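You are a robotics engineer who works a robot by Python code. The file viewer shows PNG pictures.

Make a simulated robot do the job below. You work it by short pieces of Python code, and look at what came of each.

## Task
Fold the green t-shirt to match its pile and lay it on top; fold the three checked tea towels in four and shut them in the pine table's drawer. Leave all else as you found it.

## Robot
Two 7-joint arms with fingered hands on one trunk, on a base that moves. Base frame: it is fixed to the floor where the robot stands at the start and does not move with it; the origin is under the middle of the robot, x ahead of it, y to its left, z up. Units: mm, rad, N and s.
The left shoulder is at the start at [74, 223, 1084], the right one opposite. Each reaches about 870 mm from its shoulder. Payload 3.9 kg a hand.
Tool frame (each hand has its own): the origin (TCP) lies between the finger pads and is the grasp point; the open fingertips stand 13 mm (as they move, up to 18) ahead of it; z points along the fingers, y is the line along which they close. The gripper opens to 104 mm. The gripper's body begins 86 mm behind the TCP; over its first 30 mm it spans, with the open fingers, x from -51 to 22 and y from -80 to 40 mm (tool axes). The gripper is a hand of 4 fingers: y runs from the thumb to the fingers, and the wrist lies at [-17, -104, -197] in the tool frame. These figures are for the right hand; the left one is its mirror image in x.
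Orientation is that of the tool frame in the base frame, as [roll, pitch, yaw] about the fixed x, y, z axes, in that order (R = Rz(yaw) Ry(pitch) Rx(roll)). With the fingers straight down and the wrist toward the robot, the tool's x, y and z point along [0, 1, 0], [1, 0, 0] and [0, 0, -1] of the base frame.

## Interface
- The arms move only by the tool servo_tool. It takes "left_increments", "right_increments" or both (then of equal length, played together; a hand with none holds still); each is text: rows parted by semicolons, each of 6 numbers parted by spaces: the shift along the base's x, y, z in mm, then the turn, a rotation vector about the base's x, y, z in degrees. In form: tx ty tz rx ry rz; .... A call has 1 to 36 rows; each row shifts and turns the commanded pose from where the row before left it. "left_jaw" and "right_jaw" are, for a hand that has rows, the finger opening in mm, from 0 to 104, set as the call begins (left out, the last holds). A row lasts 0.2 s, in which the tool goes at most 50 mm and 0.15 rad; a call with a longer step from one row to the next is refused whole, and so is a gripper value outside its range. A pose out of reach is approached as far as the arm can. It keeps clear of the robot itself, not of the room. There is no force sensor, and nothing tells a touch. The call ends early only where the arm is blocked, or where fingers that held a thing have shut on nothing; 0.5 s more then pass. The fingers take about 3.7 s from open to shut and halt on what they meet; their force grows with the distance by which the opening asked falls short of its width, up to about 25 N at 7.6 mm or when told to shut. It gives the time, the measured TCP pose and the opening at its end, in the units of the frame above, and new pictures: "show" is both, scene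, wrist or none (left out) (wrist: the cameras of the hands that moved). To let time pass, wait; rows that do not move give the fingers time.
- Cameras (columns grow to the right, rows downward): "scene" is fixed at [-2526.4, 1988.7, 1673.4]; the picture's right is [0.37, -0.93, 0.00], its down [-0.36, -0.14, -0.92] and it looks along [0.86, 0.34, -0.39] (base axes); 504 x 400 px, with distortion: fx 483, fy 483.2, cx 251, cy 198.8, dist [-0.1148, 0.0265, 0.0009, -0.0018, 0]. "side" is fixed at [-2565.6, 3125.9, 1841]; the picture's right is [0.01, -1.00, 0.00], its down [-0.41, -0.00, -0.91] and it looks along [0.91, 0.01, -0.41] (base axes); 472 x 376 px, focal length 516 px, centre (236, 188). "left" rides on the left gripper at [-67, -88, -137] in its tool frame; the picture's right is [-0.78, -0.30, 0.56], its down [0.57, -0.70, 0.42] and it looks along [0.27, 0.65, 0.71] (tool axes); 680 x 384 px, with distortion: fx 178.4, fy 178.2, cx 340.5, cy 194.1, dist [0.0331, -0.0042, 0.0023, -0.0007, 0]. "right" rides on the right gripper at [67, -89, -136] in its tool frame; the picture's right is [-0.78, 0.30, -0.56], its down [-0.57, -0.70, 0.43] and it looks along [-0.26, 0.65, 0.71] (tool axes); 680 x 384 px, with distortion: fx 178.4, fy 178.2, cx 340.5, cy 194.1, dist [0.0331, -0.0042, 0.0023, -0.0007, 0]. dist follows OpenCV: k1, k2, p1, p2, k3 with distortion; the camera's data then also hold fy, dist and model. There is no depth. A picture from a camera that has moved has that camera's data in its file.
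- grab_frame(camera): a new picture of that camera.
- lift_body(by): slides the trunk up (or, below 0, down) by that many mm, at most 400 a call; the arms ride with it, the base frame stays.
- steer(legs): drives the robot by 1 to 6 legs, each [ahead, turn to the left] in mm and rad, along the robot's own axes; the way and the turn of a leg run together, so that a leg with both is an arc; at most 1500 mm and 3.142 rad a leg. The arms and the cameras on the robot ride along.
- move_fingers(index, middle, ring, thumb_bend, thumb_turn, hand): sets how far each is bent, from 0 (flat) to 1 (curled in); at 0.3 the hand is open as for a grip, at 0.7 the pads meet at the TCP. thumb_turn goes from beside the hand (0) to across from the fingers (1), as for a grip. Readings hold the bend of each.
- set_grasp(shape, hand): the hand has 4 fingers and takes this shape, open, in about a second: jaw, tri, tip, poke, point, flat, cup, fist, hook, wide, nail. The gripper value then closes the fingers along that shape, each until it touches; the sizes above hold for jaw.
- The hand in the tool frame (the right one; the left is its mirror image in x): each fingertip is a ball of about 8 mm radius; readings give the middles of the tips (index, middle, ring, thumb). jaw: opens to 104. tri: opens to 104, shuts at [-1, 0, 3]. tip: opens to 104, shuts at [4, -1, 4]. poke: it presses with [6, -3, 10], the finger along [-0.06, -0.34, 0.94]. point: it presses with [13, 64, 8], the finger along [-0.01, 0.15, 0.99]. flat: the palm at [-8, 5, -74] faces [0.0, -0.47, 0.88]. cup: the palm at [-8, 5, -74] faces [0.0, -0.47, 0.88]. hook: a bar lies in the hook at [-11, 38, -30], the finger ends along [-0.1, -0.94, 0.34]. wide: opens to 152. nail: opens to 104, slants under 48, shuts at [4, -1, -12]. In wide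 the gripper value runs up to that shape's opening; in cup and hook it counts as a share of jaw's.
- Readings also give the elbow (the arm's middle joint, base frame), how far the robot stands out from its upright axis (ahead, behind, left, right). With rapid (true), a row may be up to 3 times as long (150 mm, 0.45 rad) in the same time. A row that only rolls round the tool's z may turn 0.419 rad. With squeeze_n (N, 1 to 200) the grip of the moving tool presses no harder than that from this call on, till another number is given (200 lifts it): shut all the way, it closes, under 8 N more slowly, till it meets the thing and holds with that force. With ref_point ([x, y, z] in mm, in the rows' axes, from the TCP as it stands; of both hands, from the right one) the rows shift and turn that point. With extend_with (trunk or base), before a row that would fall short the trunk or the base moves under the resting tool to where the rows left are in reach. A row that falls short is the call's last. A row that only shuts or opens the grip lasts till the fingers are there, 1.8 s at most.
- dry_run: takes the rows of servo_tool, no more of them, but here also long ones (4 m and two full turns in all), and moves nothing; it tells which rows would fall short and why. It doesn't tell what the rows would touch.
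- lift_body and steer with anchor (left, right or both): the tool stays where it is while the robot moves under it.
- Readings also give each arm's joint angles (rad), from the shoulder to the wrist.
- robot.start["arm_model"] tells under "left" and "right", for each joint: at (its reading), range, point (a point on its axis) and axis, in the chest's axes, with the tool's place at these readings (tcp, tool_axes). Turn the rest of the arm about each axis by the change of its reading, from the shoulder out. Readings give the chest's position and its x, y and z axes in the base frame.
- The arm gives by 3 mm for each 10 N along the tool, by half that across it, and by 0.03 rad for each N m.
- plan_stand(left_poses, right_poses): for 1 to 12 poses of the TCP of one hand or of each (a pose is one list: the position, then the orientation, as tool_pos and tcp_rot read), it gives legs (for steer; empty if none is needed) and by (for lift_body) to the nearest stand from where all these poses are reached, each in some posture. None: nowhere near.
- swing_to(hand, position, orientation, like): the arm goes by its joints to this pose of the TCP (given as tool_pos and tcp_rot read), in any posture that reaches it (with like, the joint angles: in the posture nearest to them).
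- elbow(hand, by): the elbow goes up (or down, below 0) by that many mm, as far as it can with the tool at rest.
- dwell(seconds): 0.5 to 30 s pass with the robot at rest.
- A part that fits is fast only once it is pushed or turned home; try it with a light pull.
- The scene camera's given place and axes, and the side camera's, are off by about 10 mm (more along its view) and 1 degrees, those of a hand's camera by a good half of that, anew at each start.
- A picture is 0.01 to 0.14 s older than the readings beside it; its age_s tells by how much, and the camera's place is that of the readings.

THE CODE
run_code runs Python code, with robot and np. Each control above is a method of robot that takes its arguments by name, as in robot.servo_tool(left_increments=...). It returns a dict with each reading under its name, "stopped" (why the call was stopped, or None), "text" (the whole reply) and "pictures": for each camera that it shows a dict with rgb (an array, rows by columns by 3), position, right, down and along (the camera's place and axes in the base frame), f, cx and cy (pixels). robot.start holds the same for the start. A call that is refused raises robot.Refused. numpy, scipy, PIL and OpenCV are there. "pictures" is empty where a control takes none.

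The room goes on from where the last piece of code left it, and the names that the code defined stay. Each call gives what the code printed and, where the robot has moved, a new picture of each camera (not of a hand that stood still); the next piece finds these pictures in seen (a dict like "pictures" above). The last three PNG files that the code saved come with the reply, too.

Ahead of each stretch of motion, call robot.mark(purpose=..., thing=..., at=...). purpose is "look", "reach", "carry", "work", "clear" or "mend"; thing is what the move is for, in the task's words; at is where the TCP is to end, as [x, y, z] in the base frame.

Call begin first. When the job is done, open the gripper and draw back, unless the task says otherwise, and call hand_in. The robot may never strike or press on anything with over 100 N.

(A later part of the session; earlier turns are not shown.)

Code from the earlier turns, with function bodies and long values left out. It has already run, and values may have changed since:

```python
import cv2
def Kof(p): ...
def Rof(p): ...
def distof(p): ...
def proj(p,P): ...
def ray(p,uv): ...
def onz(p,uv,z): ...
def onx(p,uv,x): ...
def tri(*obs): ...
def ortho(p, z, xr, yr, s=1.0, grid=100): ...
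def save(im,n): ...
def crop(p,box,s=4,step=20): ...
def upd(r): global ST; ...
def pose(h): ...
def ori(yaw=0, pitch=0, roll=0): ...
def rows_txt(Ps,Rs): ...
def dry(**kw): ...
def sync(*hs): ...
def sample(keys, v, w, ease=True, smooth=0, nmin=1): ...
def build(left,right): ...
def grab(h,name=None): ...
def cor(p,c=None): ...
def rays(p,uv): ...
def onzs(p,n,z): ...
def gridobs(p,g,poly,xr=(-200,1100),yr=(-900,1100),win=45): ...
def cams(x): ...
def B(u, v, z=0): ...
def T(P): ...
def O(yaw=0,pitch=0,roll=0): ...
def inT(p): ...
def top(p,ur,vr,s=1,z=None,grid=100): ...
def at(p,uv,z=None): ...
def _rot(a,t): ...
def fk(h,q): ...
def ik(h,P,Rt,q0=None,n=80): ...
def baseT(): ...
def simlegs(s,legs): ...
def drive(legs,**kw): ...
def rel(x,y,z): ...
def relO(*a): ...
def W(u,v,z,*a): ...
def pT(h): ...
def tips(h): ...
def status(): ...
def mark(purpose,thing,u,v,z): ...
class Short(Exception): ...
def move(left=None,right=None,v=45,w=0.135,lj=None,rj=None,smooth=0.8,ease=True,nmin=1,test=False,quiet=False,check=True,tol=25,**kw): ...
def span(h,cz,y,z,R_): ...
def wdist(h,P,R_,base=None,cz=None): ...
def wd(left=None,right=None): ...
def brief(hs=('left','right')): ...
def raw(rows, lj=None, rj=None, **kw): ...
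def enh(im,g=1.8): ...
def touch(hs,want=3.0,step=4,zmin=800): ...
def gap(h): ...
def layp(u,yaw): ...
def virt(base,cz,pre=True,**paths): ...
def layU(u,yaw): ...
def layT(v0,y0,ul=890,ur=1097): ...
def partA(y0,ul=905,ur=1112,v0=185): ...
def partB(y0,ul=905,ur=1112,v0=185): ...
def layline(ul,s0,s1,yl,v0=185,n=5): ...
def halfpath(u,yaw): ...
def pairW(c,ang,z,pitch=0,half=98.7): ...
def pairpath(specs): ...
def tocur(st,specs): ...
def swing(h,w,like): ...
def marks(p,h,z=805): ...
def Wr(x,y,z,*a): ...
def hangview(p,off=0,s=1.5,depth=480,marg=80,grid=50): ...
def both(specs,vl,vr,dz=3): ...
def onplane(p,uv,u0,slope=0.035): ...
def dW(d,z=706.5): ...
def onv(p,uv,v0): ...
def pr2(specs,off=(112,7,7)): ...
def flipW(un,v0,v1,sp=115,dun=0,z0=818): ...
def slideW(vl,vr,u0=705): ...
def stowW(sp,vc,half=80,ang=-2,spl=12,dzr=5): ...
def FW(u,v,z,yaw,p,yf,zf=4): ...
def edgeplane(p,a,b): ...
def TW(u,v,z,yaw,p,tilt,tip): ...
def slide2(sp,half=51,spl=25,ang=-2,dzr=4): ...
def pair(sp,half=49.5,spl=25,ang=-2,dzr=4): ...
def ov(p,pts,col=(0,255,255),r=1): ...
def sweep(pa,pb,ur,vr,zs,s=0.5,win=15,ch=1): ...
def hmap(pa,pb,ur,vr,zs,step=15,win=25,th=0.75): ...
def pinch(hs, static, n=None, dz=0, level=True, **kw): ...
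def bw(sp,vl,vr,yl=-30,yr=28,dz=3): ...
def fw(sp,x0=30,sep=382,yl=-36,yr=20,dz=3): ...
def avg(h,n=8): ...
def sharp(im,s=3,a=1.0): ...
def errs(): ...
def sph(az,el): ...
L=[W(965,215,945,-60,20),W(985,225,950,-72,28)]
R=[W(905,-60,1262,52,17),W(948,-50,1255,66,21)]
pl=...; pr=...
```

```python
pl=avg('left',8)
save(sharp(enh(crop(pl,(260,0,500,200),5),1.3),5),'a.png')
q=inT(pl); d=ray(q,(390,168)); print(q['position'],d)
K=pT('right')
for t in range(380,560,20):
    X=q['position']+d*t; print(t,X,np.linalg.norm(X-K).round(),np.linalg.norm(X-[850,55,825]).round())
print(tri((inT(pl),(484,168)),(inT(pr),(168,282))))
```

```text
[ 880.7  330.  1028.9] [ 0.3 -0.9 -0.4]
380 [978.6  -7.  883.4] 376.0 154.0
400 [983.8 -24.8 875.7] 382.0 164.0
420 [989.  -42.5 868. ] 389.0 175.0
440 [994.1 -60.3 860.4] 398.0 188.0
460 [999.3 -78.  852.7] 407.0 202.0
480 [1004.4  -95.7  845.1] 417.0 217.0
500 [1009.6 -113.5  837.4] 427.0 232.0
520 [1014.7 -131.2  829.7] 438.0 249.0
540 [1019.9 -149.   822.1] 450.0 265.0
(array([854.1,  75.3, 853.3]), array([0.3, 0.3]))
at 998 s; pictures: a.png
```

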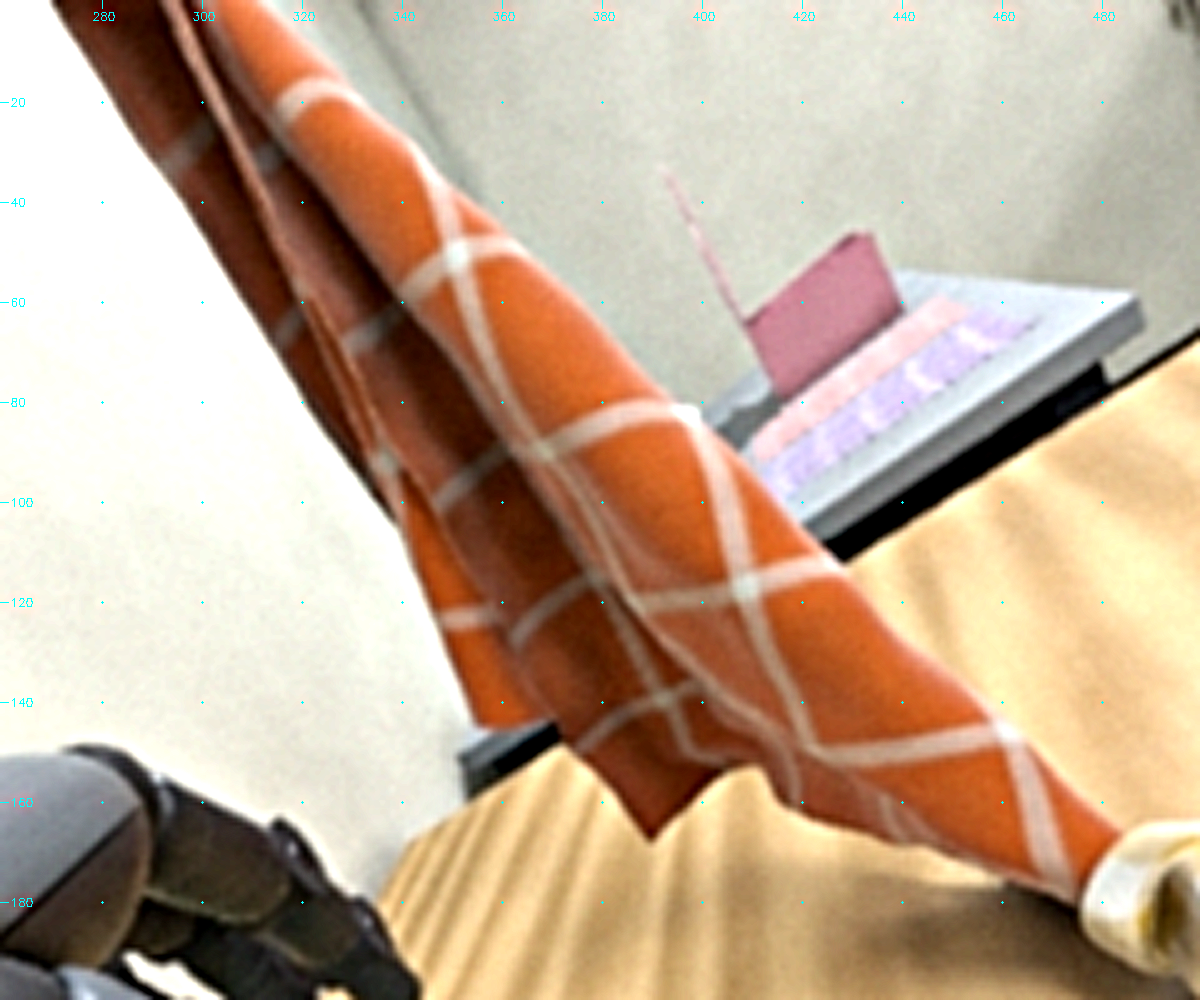

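```python
mark('work','orange tea towel',900,-200,1080)
R=[W(955,-35,1225,62,20),W(950,-45,1190,52,16),W(925,-120,1135,32,10),W(900,-200,1080,12,5)]
move(right=R,v=20)
pl=avg('left',5); pr=avg('right',5)
save(sharp(crop(pl,(260,0,560,220),4),4),'a.png')
save(cv2.resize(pr['rgb'],None,fx=2,fy=2,interpolation=cv2.INTER_CUBIC),'b.png')
```

```text
L T [985.3 224.2 949.7] err [ 0.3 -0.8 -0.3] rerr 0.2 w 63.5 elb [ 593.  395. 1041.] q [0.9, 0.71, -0.21, 1.02, 1.76, -1.33, -1.09]
   tips [[-9.7, 39.4, 4.0], [11.3, 39.3, 4.3], [33.3, 38.8, 1.1], [-0.2, -39.9, 3.1]]
R T [ 900.5 -200.3 1079.9] err [ 0.5 -0.3 -0.1] rerr 0.1 w 0.0 elb [ 537. -338. 1037.] q [0.89, 0.7, -0.26, 1.76, 0.81, -1.62, 0.36]
   tips [[6.8, 5.4, 4.0], [-11.4, 3.9, 4.7], [-28.5, -0.8, 1.0], [-0.7, -9.4, 3.3]]
t 1001.6 baseT [252.6  47.6] -4.2 chest z 1139.4
at 1002 s; pictures: scene, right, side, a.png, b.png
```

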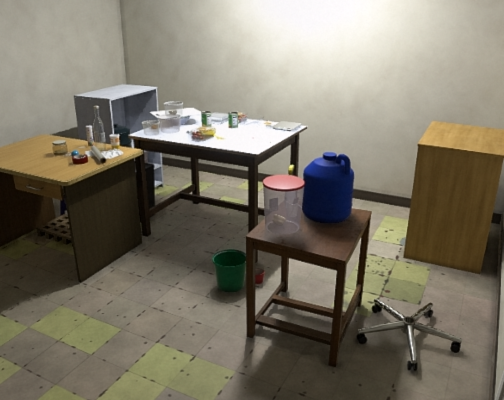

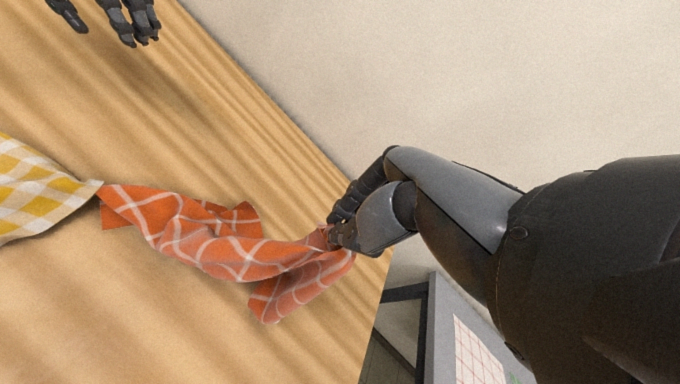

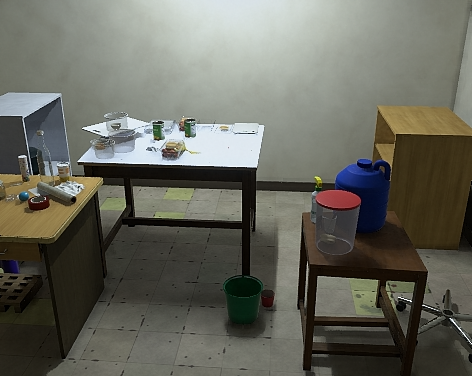

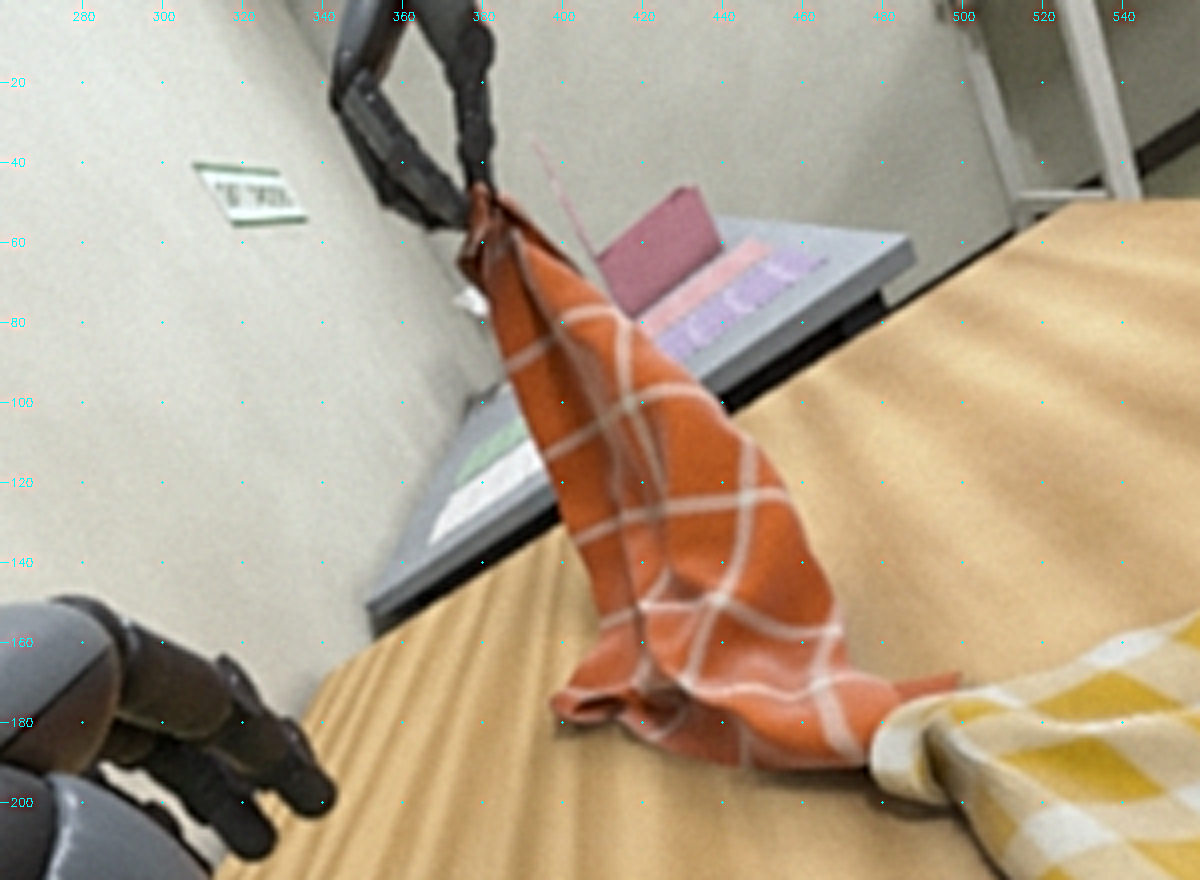

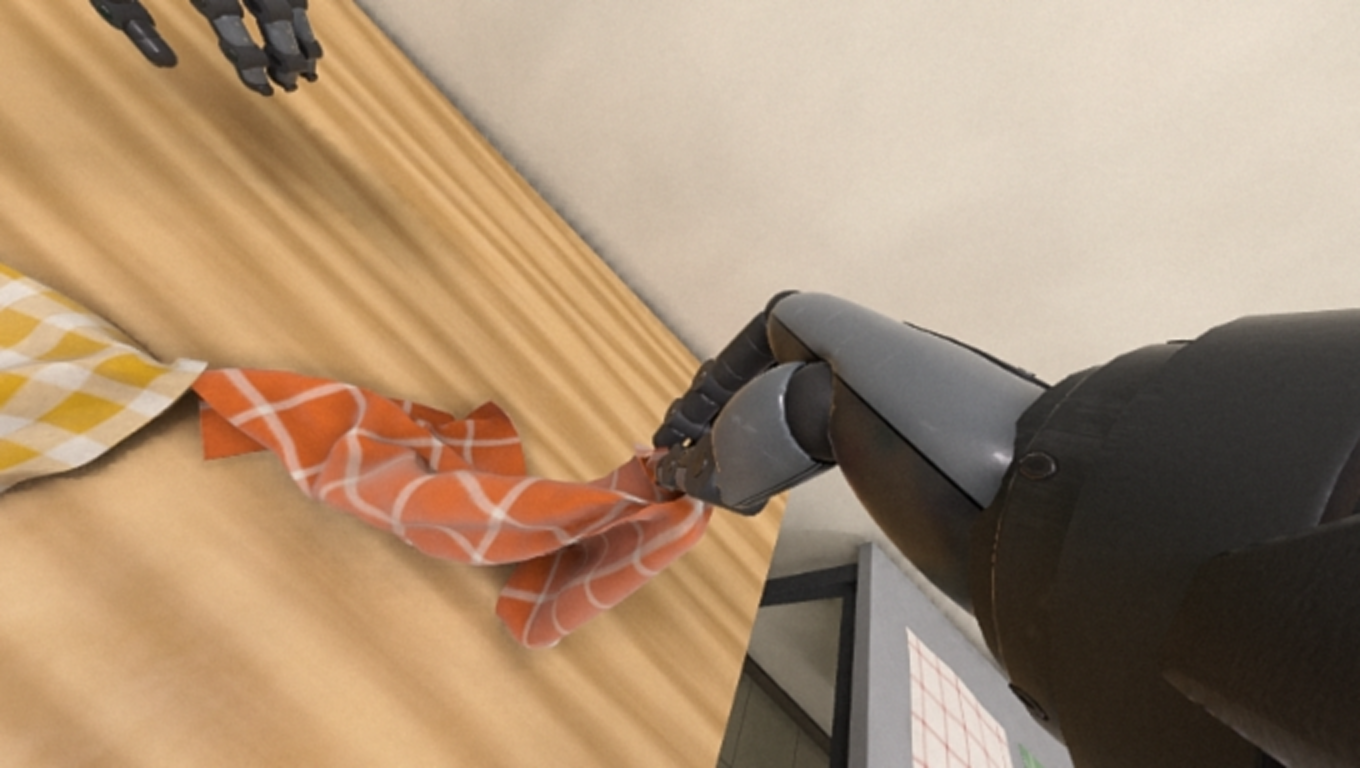

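```python
pl=avg('left',10); pr=avg('right',10)
save(sharp(enh(crop(pl,(385,135,485,205),11),1.3),9),'a.png')
save(sharp(enh(crop(pr,(160,175,290,260),9),1.2),8),'b.png')
print(tri((inT(pl),(398,175)),(inT(pr),(247,201))))
```

```text
(array([990.7, -69.3, 829.8]), array([0.3, 0.3]))
at 1005 s; pictures: a.png, b.png
```

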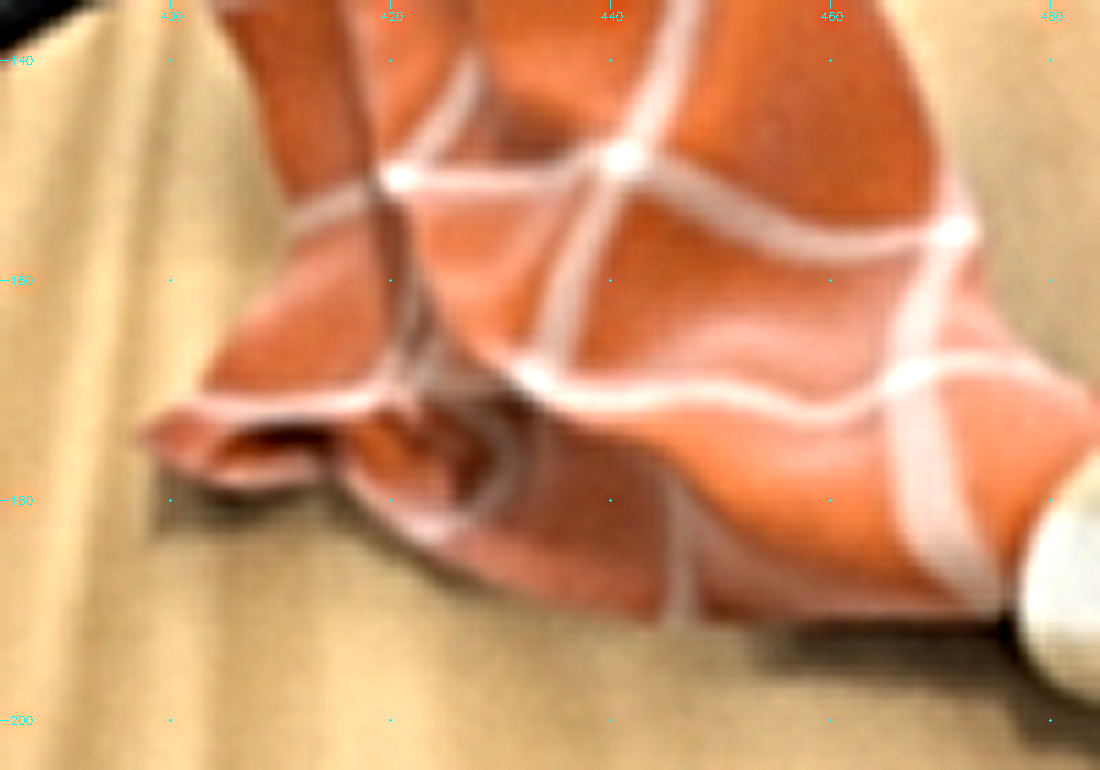

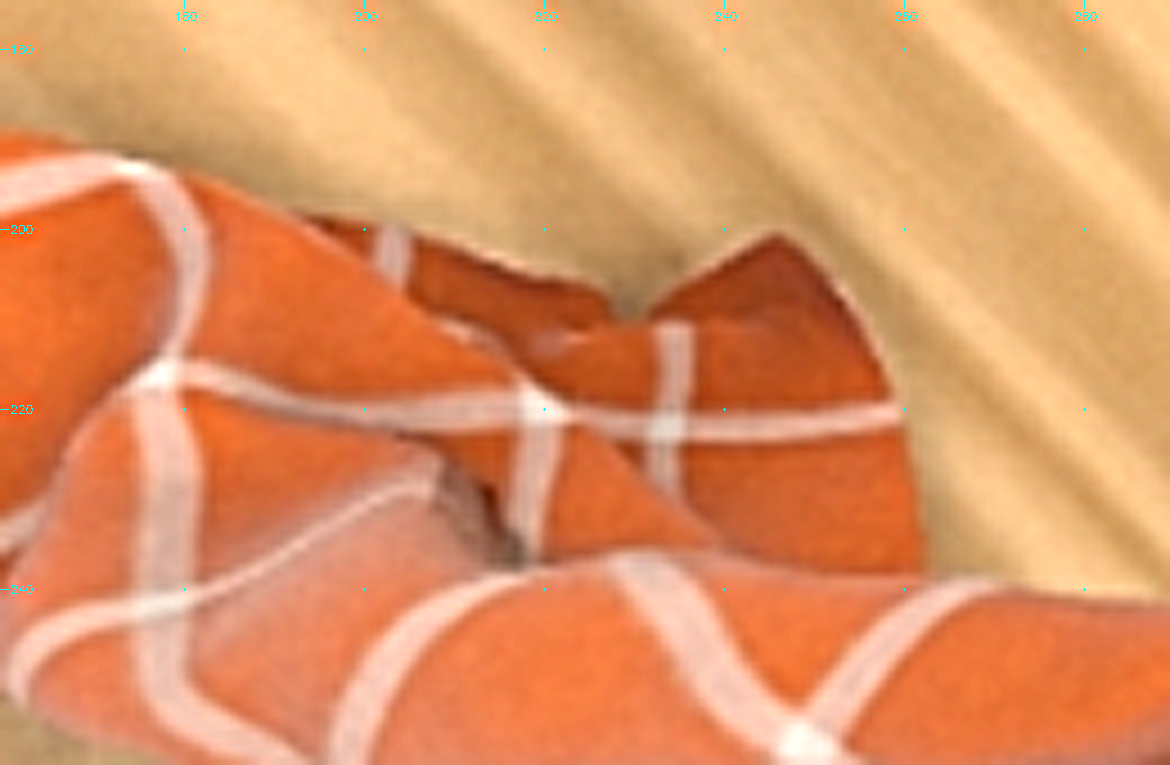

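```python
mark('work','orange tea towel',865,-335,935)
R=[W(885,-255,1025,0,2),W(872,-305,975,-14,0),W(865,-335,935,-25,0)]
L=[W(970,170,950,-55,18),W(960,110,955,-35,8),W(950,70,960,-20,0)]
move(right=R,left=L,v=22,lj=44)
pl=avg('left',6); pr=avg('right',6)
save(cv2.resize(pl['rgb'],None,fx=2,fy=2,interpolation=cv2.INTER_CUBIC),'a.png')
save(cv2.resize(pr['rgb'],None,fx=2,fy=2,interpolation=cv2.INTER_CUBIC),'b.png')
save(sharp(top(pl,(700,1100),(-400,200),2,z=812,grid=50),4),'c.png')
```

```text
L T [949.8  69.4 960.2] err [-0.2 -0.6  0.2] rerr 0.1 w 42.9 elb [ 613.  344. 1037.] q [1.0, 0.58, -0.71, 1.56, 0.73, -1.37, 0.62]
   tips [[-9.0, 29.3, 3.3], [10.6, 28.7, 4.4], [31.8, 29.8, 1.5], [-0.1, -29.6, 3.2]]
R T [ 865.  -335.1  935. ] err [-0.  -0.1  0. ] rerr 0.2 w 0.0 elb [ 456. -369.  975.] q [0.52, 0.77, -0.24, 1.79, 0.46, -1.57, 0.78]
   tips [[6.8, 5.4, 4.0], [-11.4, 3.9, 4.7], [-28.5, -0.8, 1.0], [-0.7, -9.4, 3.3]]
t 1007.8 baseT [252.6  47.6] -4.2 chest z 1139.1
at 1008 s; pictures: scene, right, left, side, a.png, b.png, c.png
```

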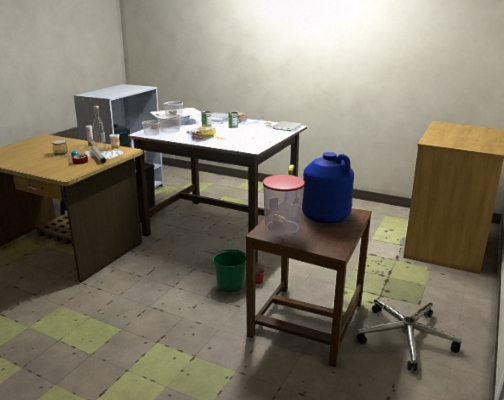

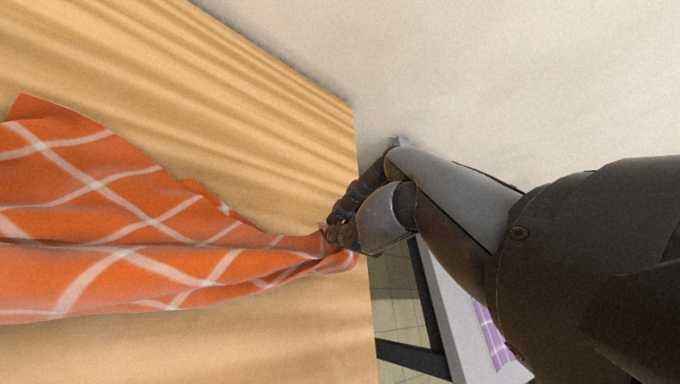

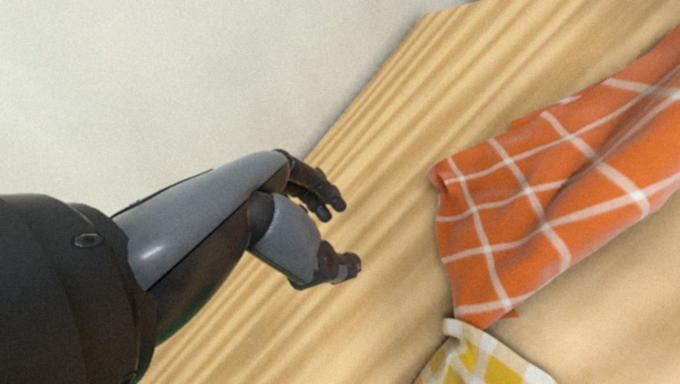

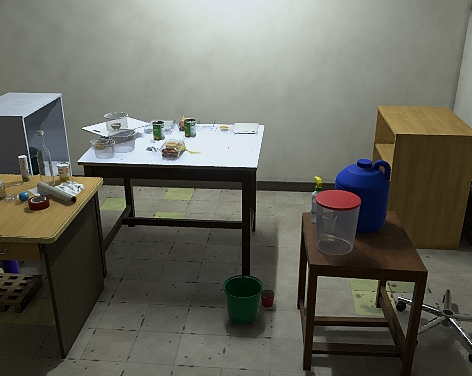

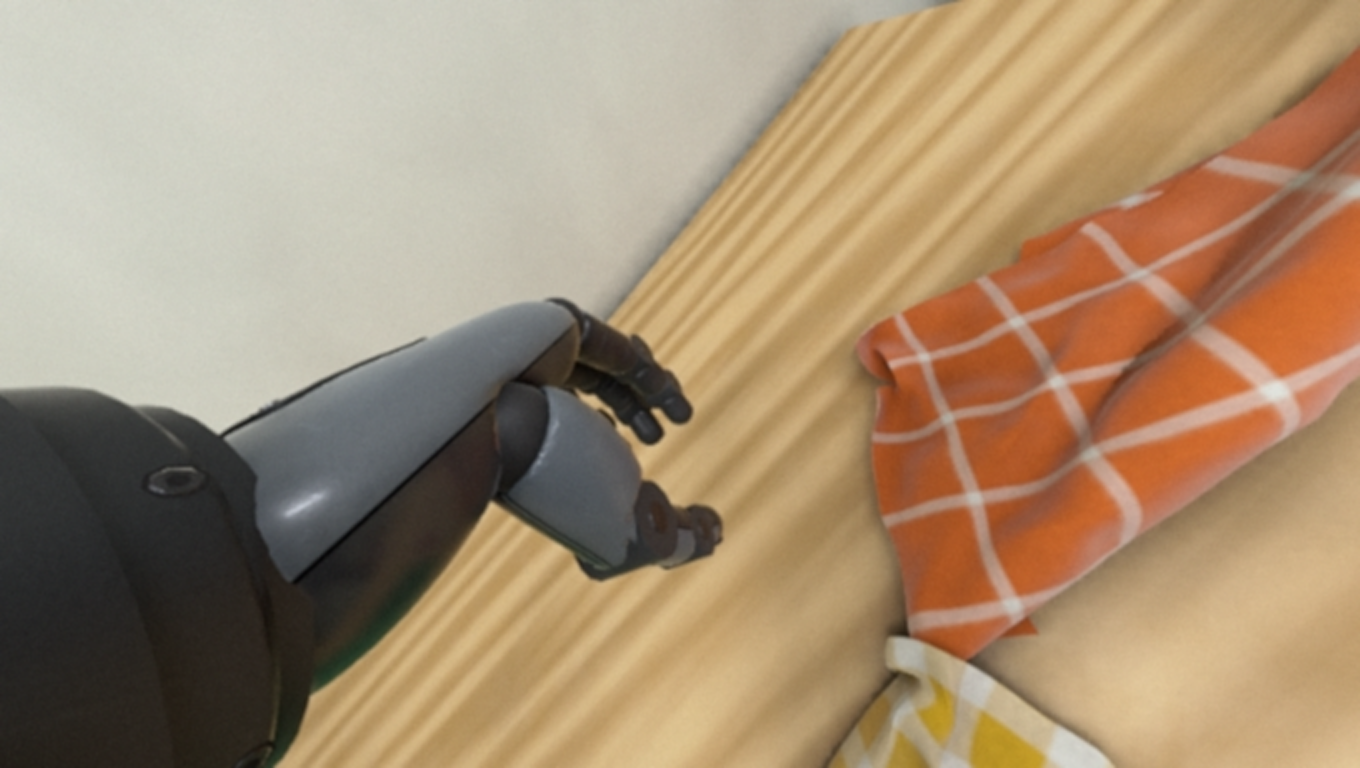

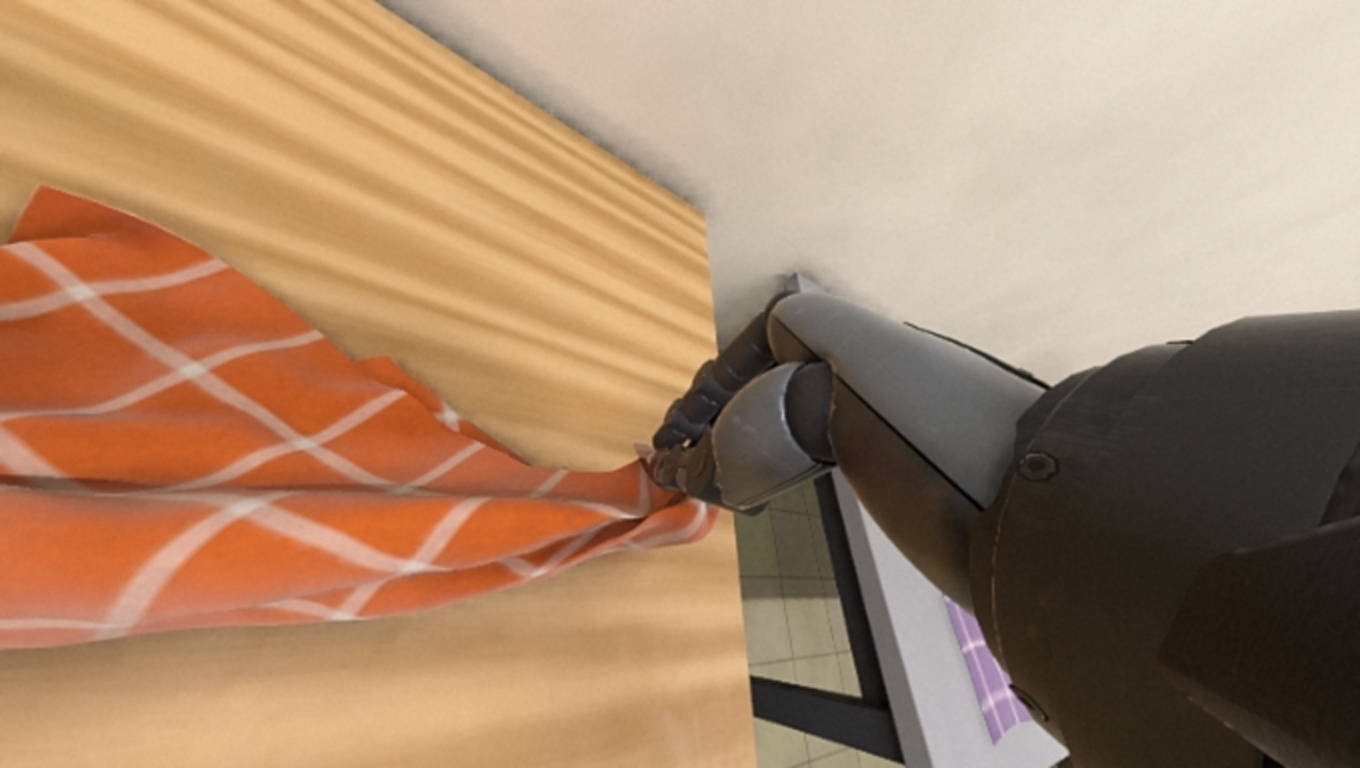

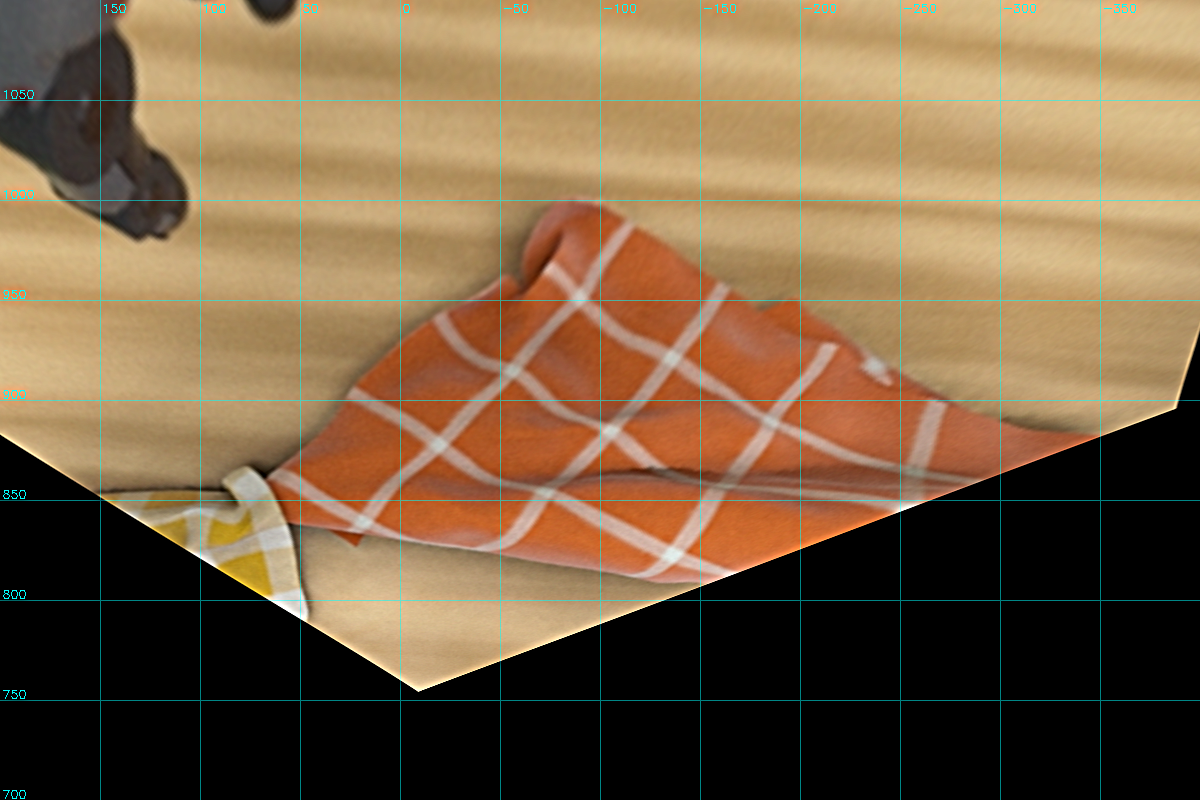

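```python
save(sharp(enh(crop(pl,(415,140,500,225),11),1.3),9),'a.png')
save(sharp(enh(crop(pr,(0,80,130,190),8),1.2),8),'b.png')
for n,a,b in [('tip',(429,174),(20,93)),('s1',(450,158),(112,130)),('x',(462,179),(41,146)),('x2',(509,161),(94,186)),('sh',(445,182),(8,124))]:
    print(n,tri((inT(pl),a),(inT(pr),b)))
```

```text
tip (array([987.4, -69.5, 829.9]), array([1.5, 1.5]))
s1 (array([ 989.3, -117.2,  807.5]), array([2.1, 2.1]))
x (array([951. , -89.4, 810.6]), array([0.4, 0.4]))
x2 (array([ 918.7, -133.8,  814.4]), array([0.4, 0.4]))
sh (array([962.5, -71.3, 819. ]), array([0.8, 0.8]))
at 1008 s; pictures: a.png, b.png
```

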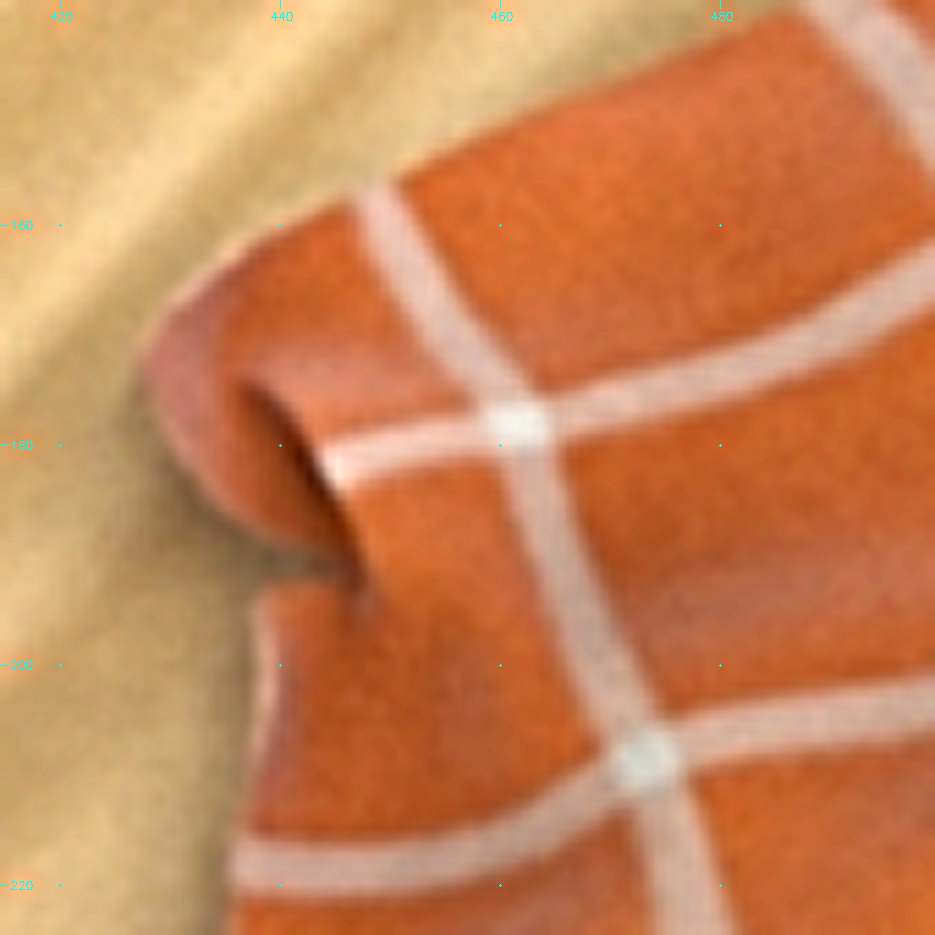

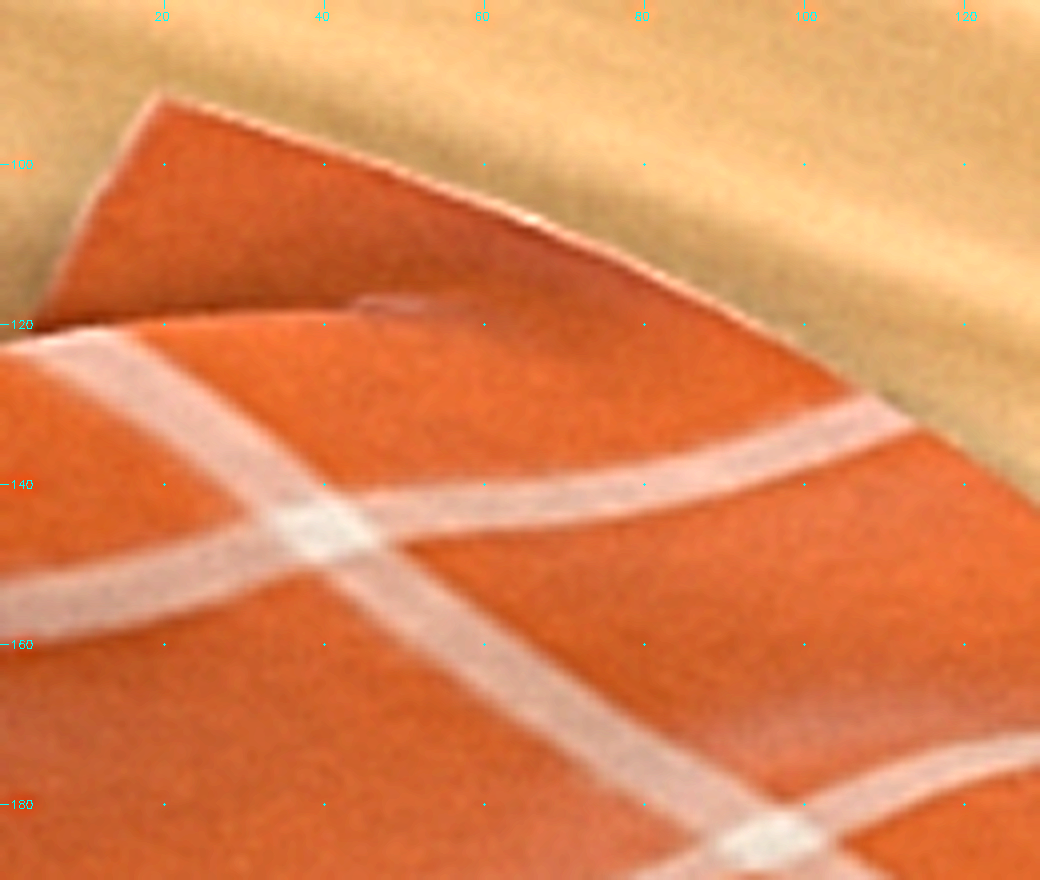

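```python
for yw,pt in [(25,0),(15,0),(5,0),(15,8),(25,10),(0,5)]:
    print(yw,pt,end=' '); move(left=[W(970,0,915,yw-15,pt),W(984,-72,860,yw,pt),W(984,-75,814,yw,pt)],test=True)
```

```text
25 0 9 rows: left hand would fall short: row 8 (row 8: the arm is stretched; short by 19.0 mm and 0.0 rad; the last pose is in reach with the trunk moved by -50.0 mm; with extend_with the robot looks for a place from which the rows are in reach)
15 0 8 rows: every row is in reach
5 0 7 rows: every row is in reach
15 8 8 rows: every row is in reach
25 10 9 rows: left hand would fall short: row 9 (row 9: the arm would meet the robot's body; short by 3.0 mm and 0.0 rad; the last pose is in reach with the trunk moved by -50.0 mm; with extend_with the robot looks for a place from which the rows are in reach)
0 5 7 rows: every row is in reach
at 1008 s; pictures: scene, side
```

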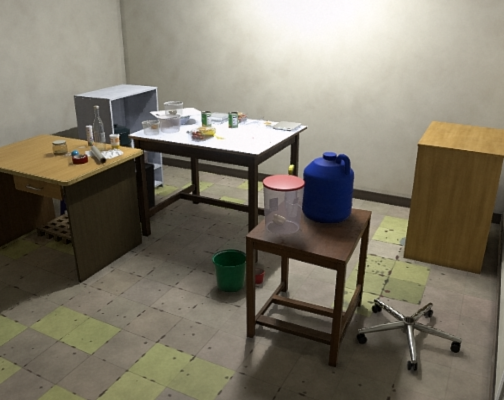

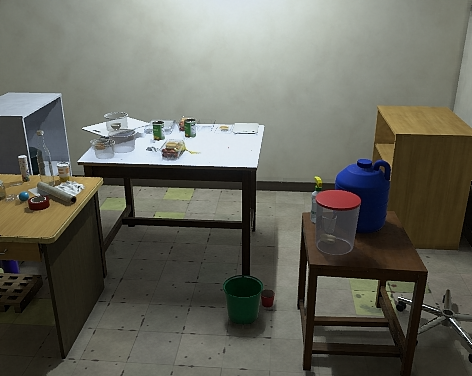

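```python
mark('reach','orange tea towel corner',985,-77,816)
move(left=[W(970,0,915,-6,0),W(985,-72,868,8,0),W(985,-77,845,8,0)],lj=32,v=26,quiet=True)
pl=avg('left',4)
save(sharp(crop(marks(pl,'left',812),(290,170,420,300),8),6),'a.png'); status()
```

```text
L T [984.4 -77.2 846. ] err [-0.6 -0.2  1. ] rerr 0.3 w 33.1 elb [ 610.  148. 1064.] q [1.3, -0.02, -1.09, 0.62, 0.55, -1.17, 1.23]
   tips [[-8.7, 23.1, 4.0], [10.9, 24.3, 3.0], [31.4, 24.3, 1.3], [0.2, -23.8, 2.5]]
R T [ 864.6 -334.9  935.5] err [-0.4  0.1  0.5] rerr 0.2 w 0.0 elb [ 456. -369.  975.] q [0.52, 0.77, -0.24, 1.79, 0.46, -1.57, 0.78]
   tips [[6.8, 5.4, 4.0], [-11.4, 3.9, 4.7], [-28.5, -0.8, 1.0], [-0.7, -9.4, 3.3]]
t 1010.3 baseT [252.6  47.6] -4.2 chest z 1139.5
at 1010 s; pictures: scene, left, side, a.png
```

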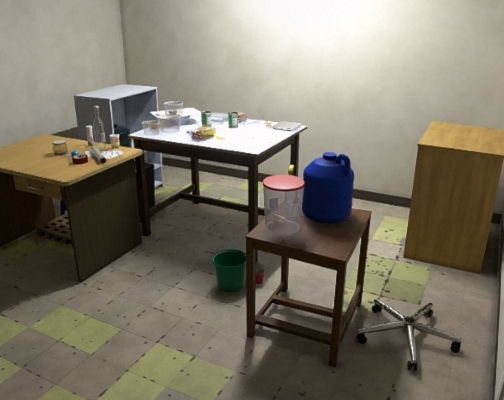

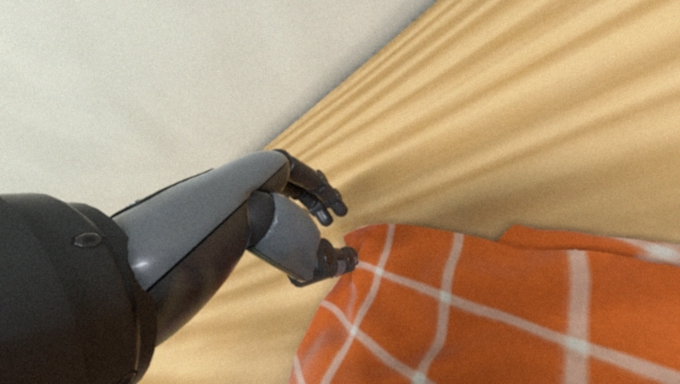

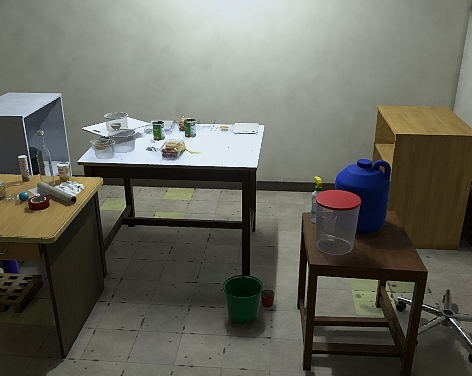

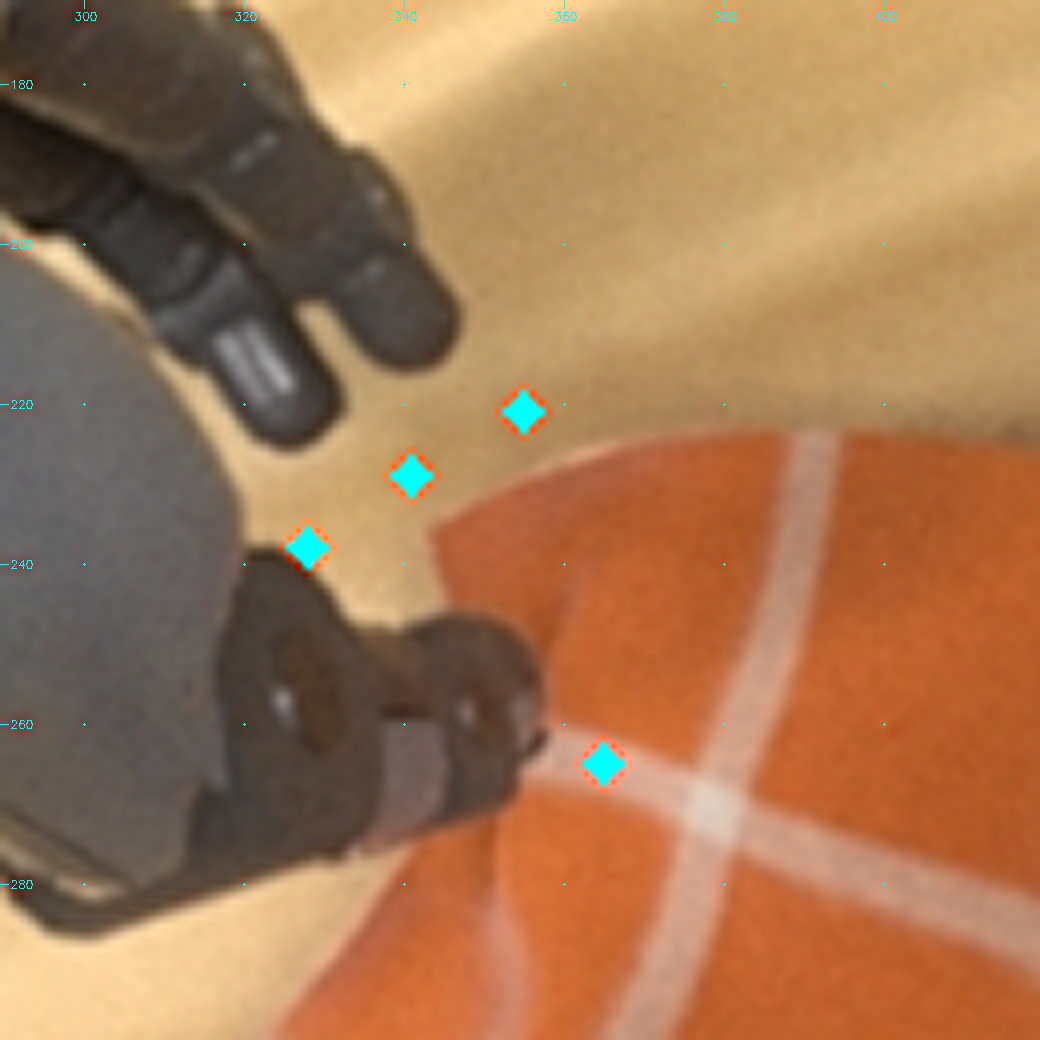

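```python
move(left=[W(994,-77,832,8,0),W(994,-77,816,8,0)],v=12,quiet=True)
pl=avg('left',2); save(sharp(crop(pl,(290,170,420,300),8),6),'a.png'); brief(['left'])
pinch(['left'],'thumb')
pl=avg('left',4)
save(sharp(crop(pl,(290,170,420,300),8),6),'b.png')
```

```text
L cmd z 816.0 err [-0.   0.  -0.4] rot [ 0.  -0.   0.1] w 33.1 tips [[-8.7, 23.1, 4.0], [10.9, 24.3, 3.0], [31.4, 24.3, 1.3], [0.2, -23.8, 2.5]] [0.58, 0.58, 0.58, 0.57, 1.0]
L cmd z 816.0 err [-0.  -0.3  0.5] rot [ 0.1 -0.   0.1] w 0.0 tips [[-6.7, 5.4, 4.6], [10.0, 4.2, 5.2], [28.9, 1.0, -0.2], [1.0, -9.9, 3.9]] [0.69, 0.7, 0.72, 0.7, 1.0]
gap {'left': (15.3, 14.1)}
at 1014 s; pictures: scene, left, side, a.png, b.png
```

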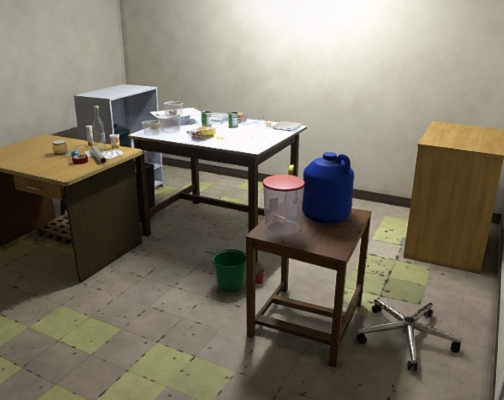

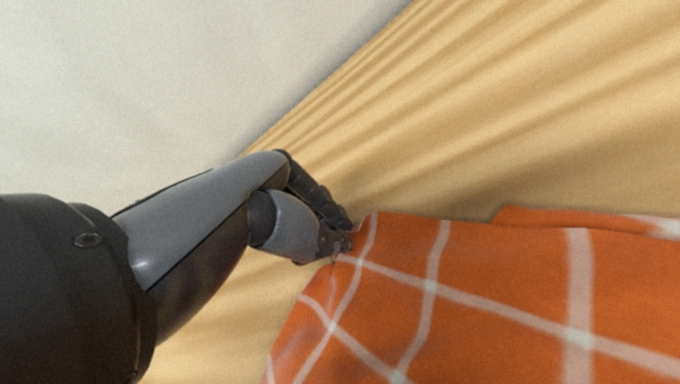

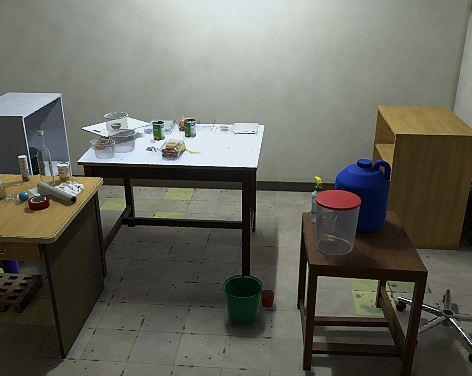

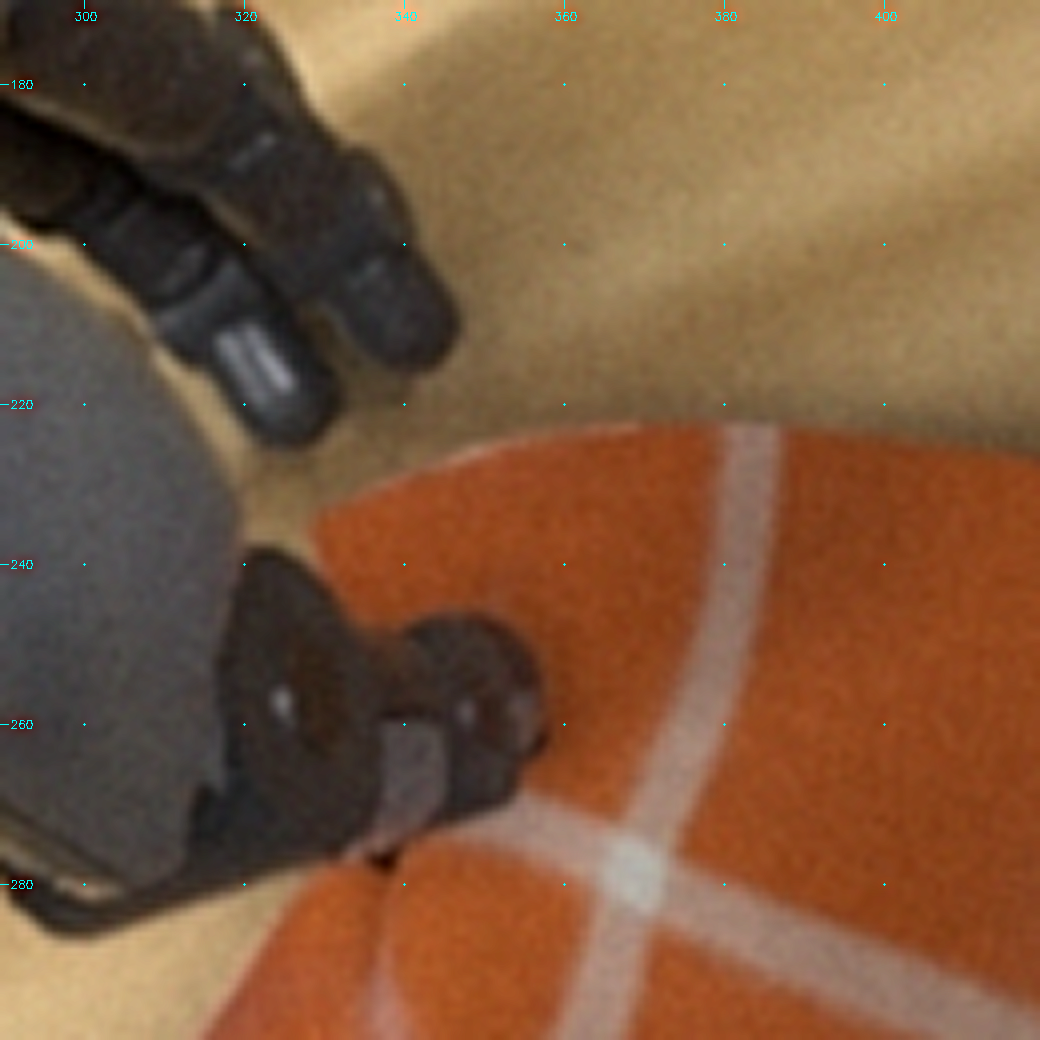

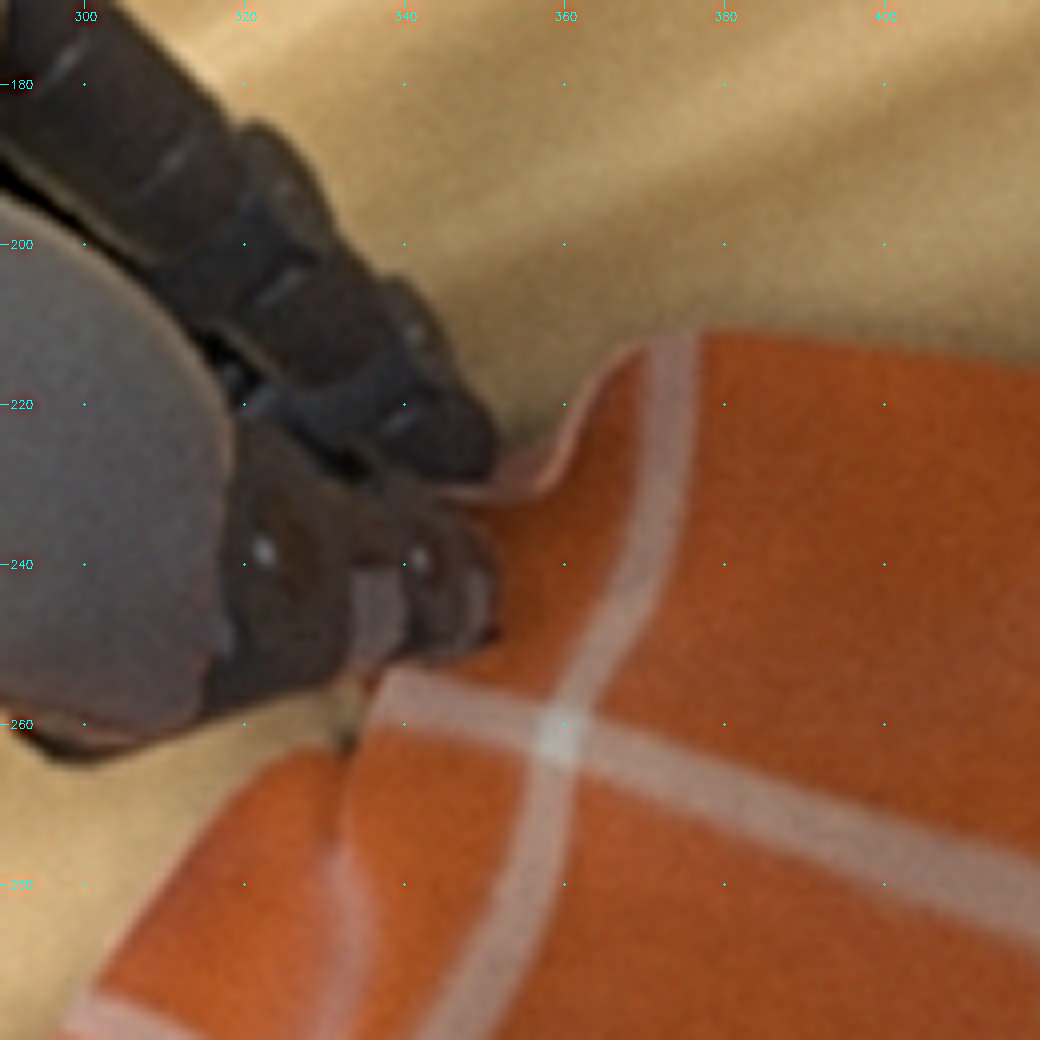

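```python
mark('work','orange tea towel',870,55,1130)
print(pT('left'),pT('right'))
L=[W(972,-70,860,5,0),W(945,-25,950,-2,3),W(900,30,1050,-8,6),W(875,55,1125,-10,10)]
R=[W(868,-330,950,-25,0),W(875,-315,990,-28,3),W(878,-295,1060,-30,6),W(875,-285,1128,-30,10)]
move(left=L,right=R,v=26)
upd(robot.dwell(seconds=0.5))
print(gap('left'),gap('right'),errs())
pl=avg('left',4); pr=avg('right',4)
save(cv2.resize(pl['rgb'],None,fx=2,fy=2,interpolation=cv2.INTER_CUBIC),'a.png')
save(cv2.resize(pr['rgb'],None,fx=2,fy=2,interpolation=cv2.INTER_CUBIC),'b.png')
save(np.hstack([hangview(pl,0,1.3,380),hangview(pr,0,1.3,380)]),'c.png')
```

```text
[977.3 -79.6 816.5] [ 864.6 -334.8  935.5]
L T [ 875.3   54.3 1125.9] err [ 0.3 -0.7  0.9] rerr 0.4 w 0.0 elb [ 595.  409. 1244.] q [1.67, 1.08, -1.27, 1.98, 1.11, -1.3, 1.27]
   tips [[-6.9, -0.8, 2.9], [10.0, 4.2, 5.2], [28.9, 1.0, -0.2], [3.9, -5.4, 1.2]]
R T [ 874.5 -284.9 1128.3] err [-0.5  0.1  0.3] rerr 0.4 w 0.0 elb [ 537. -348. 1052.] q [0.92, 0.76, -0.28, 1.82, 0.42, -1.9, 0.87]
   tips [[6.8, 5.4, 4.0], [-11.4, 3.9, 4.7], [-28.5, -0.8, 1.0], [-0.7, -9.4, 3.3]]
t 1017.3 baseT [252.6  47.6] -4.2 chest z 1138.8
(4.6, 9.6) (14.8, 13.3) {'left': array([ 0.4, -0.7,  0.7]), 'right': array([-0.4,  0.2,  0.1])}
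at 1018 s; pictures: scene, right, left, side, a.png, b.png, c.png
```

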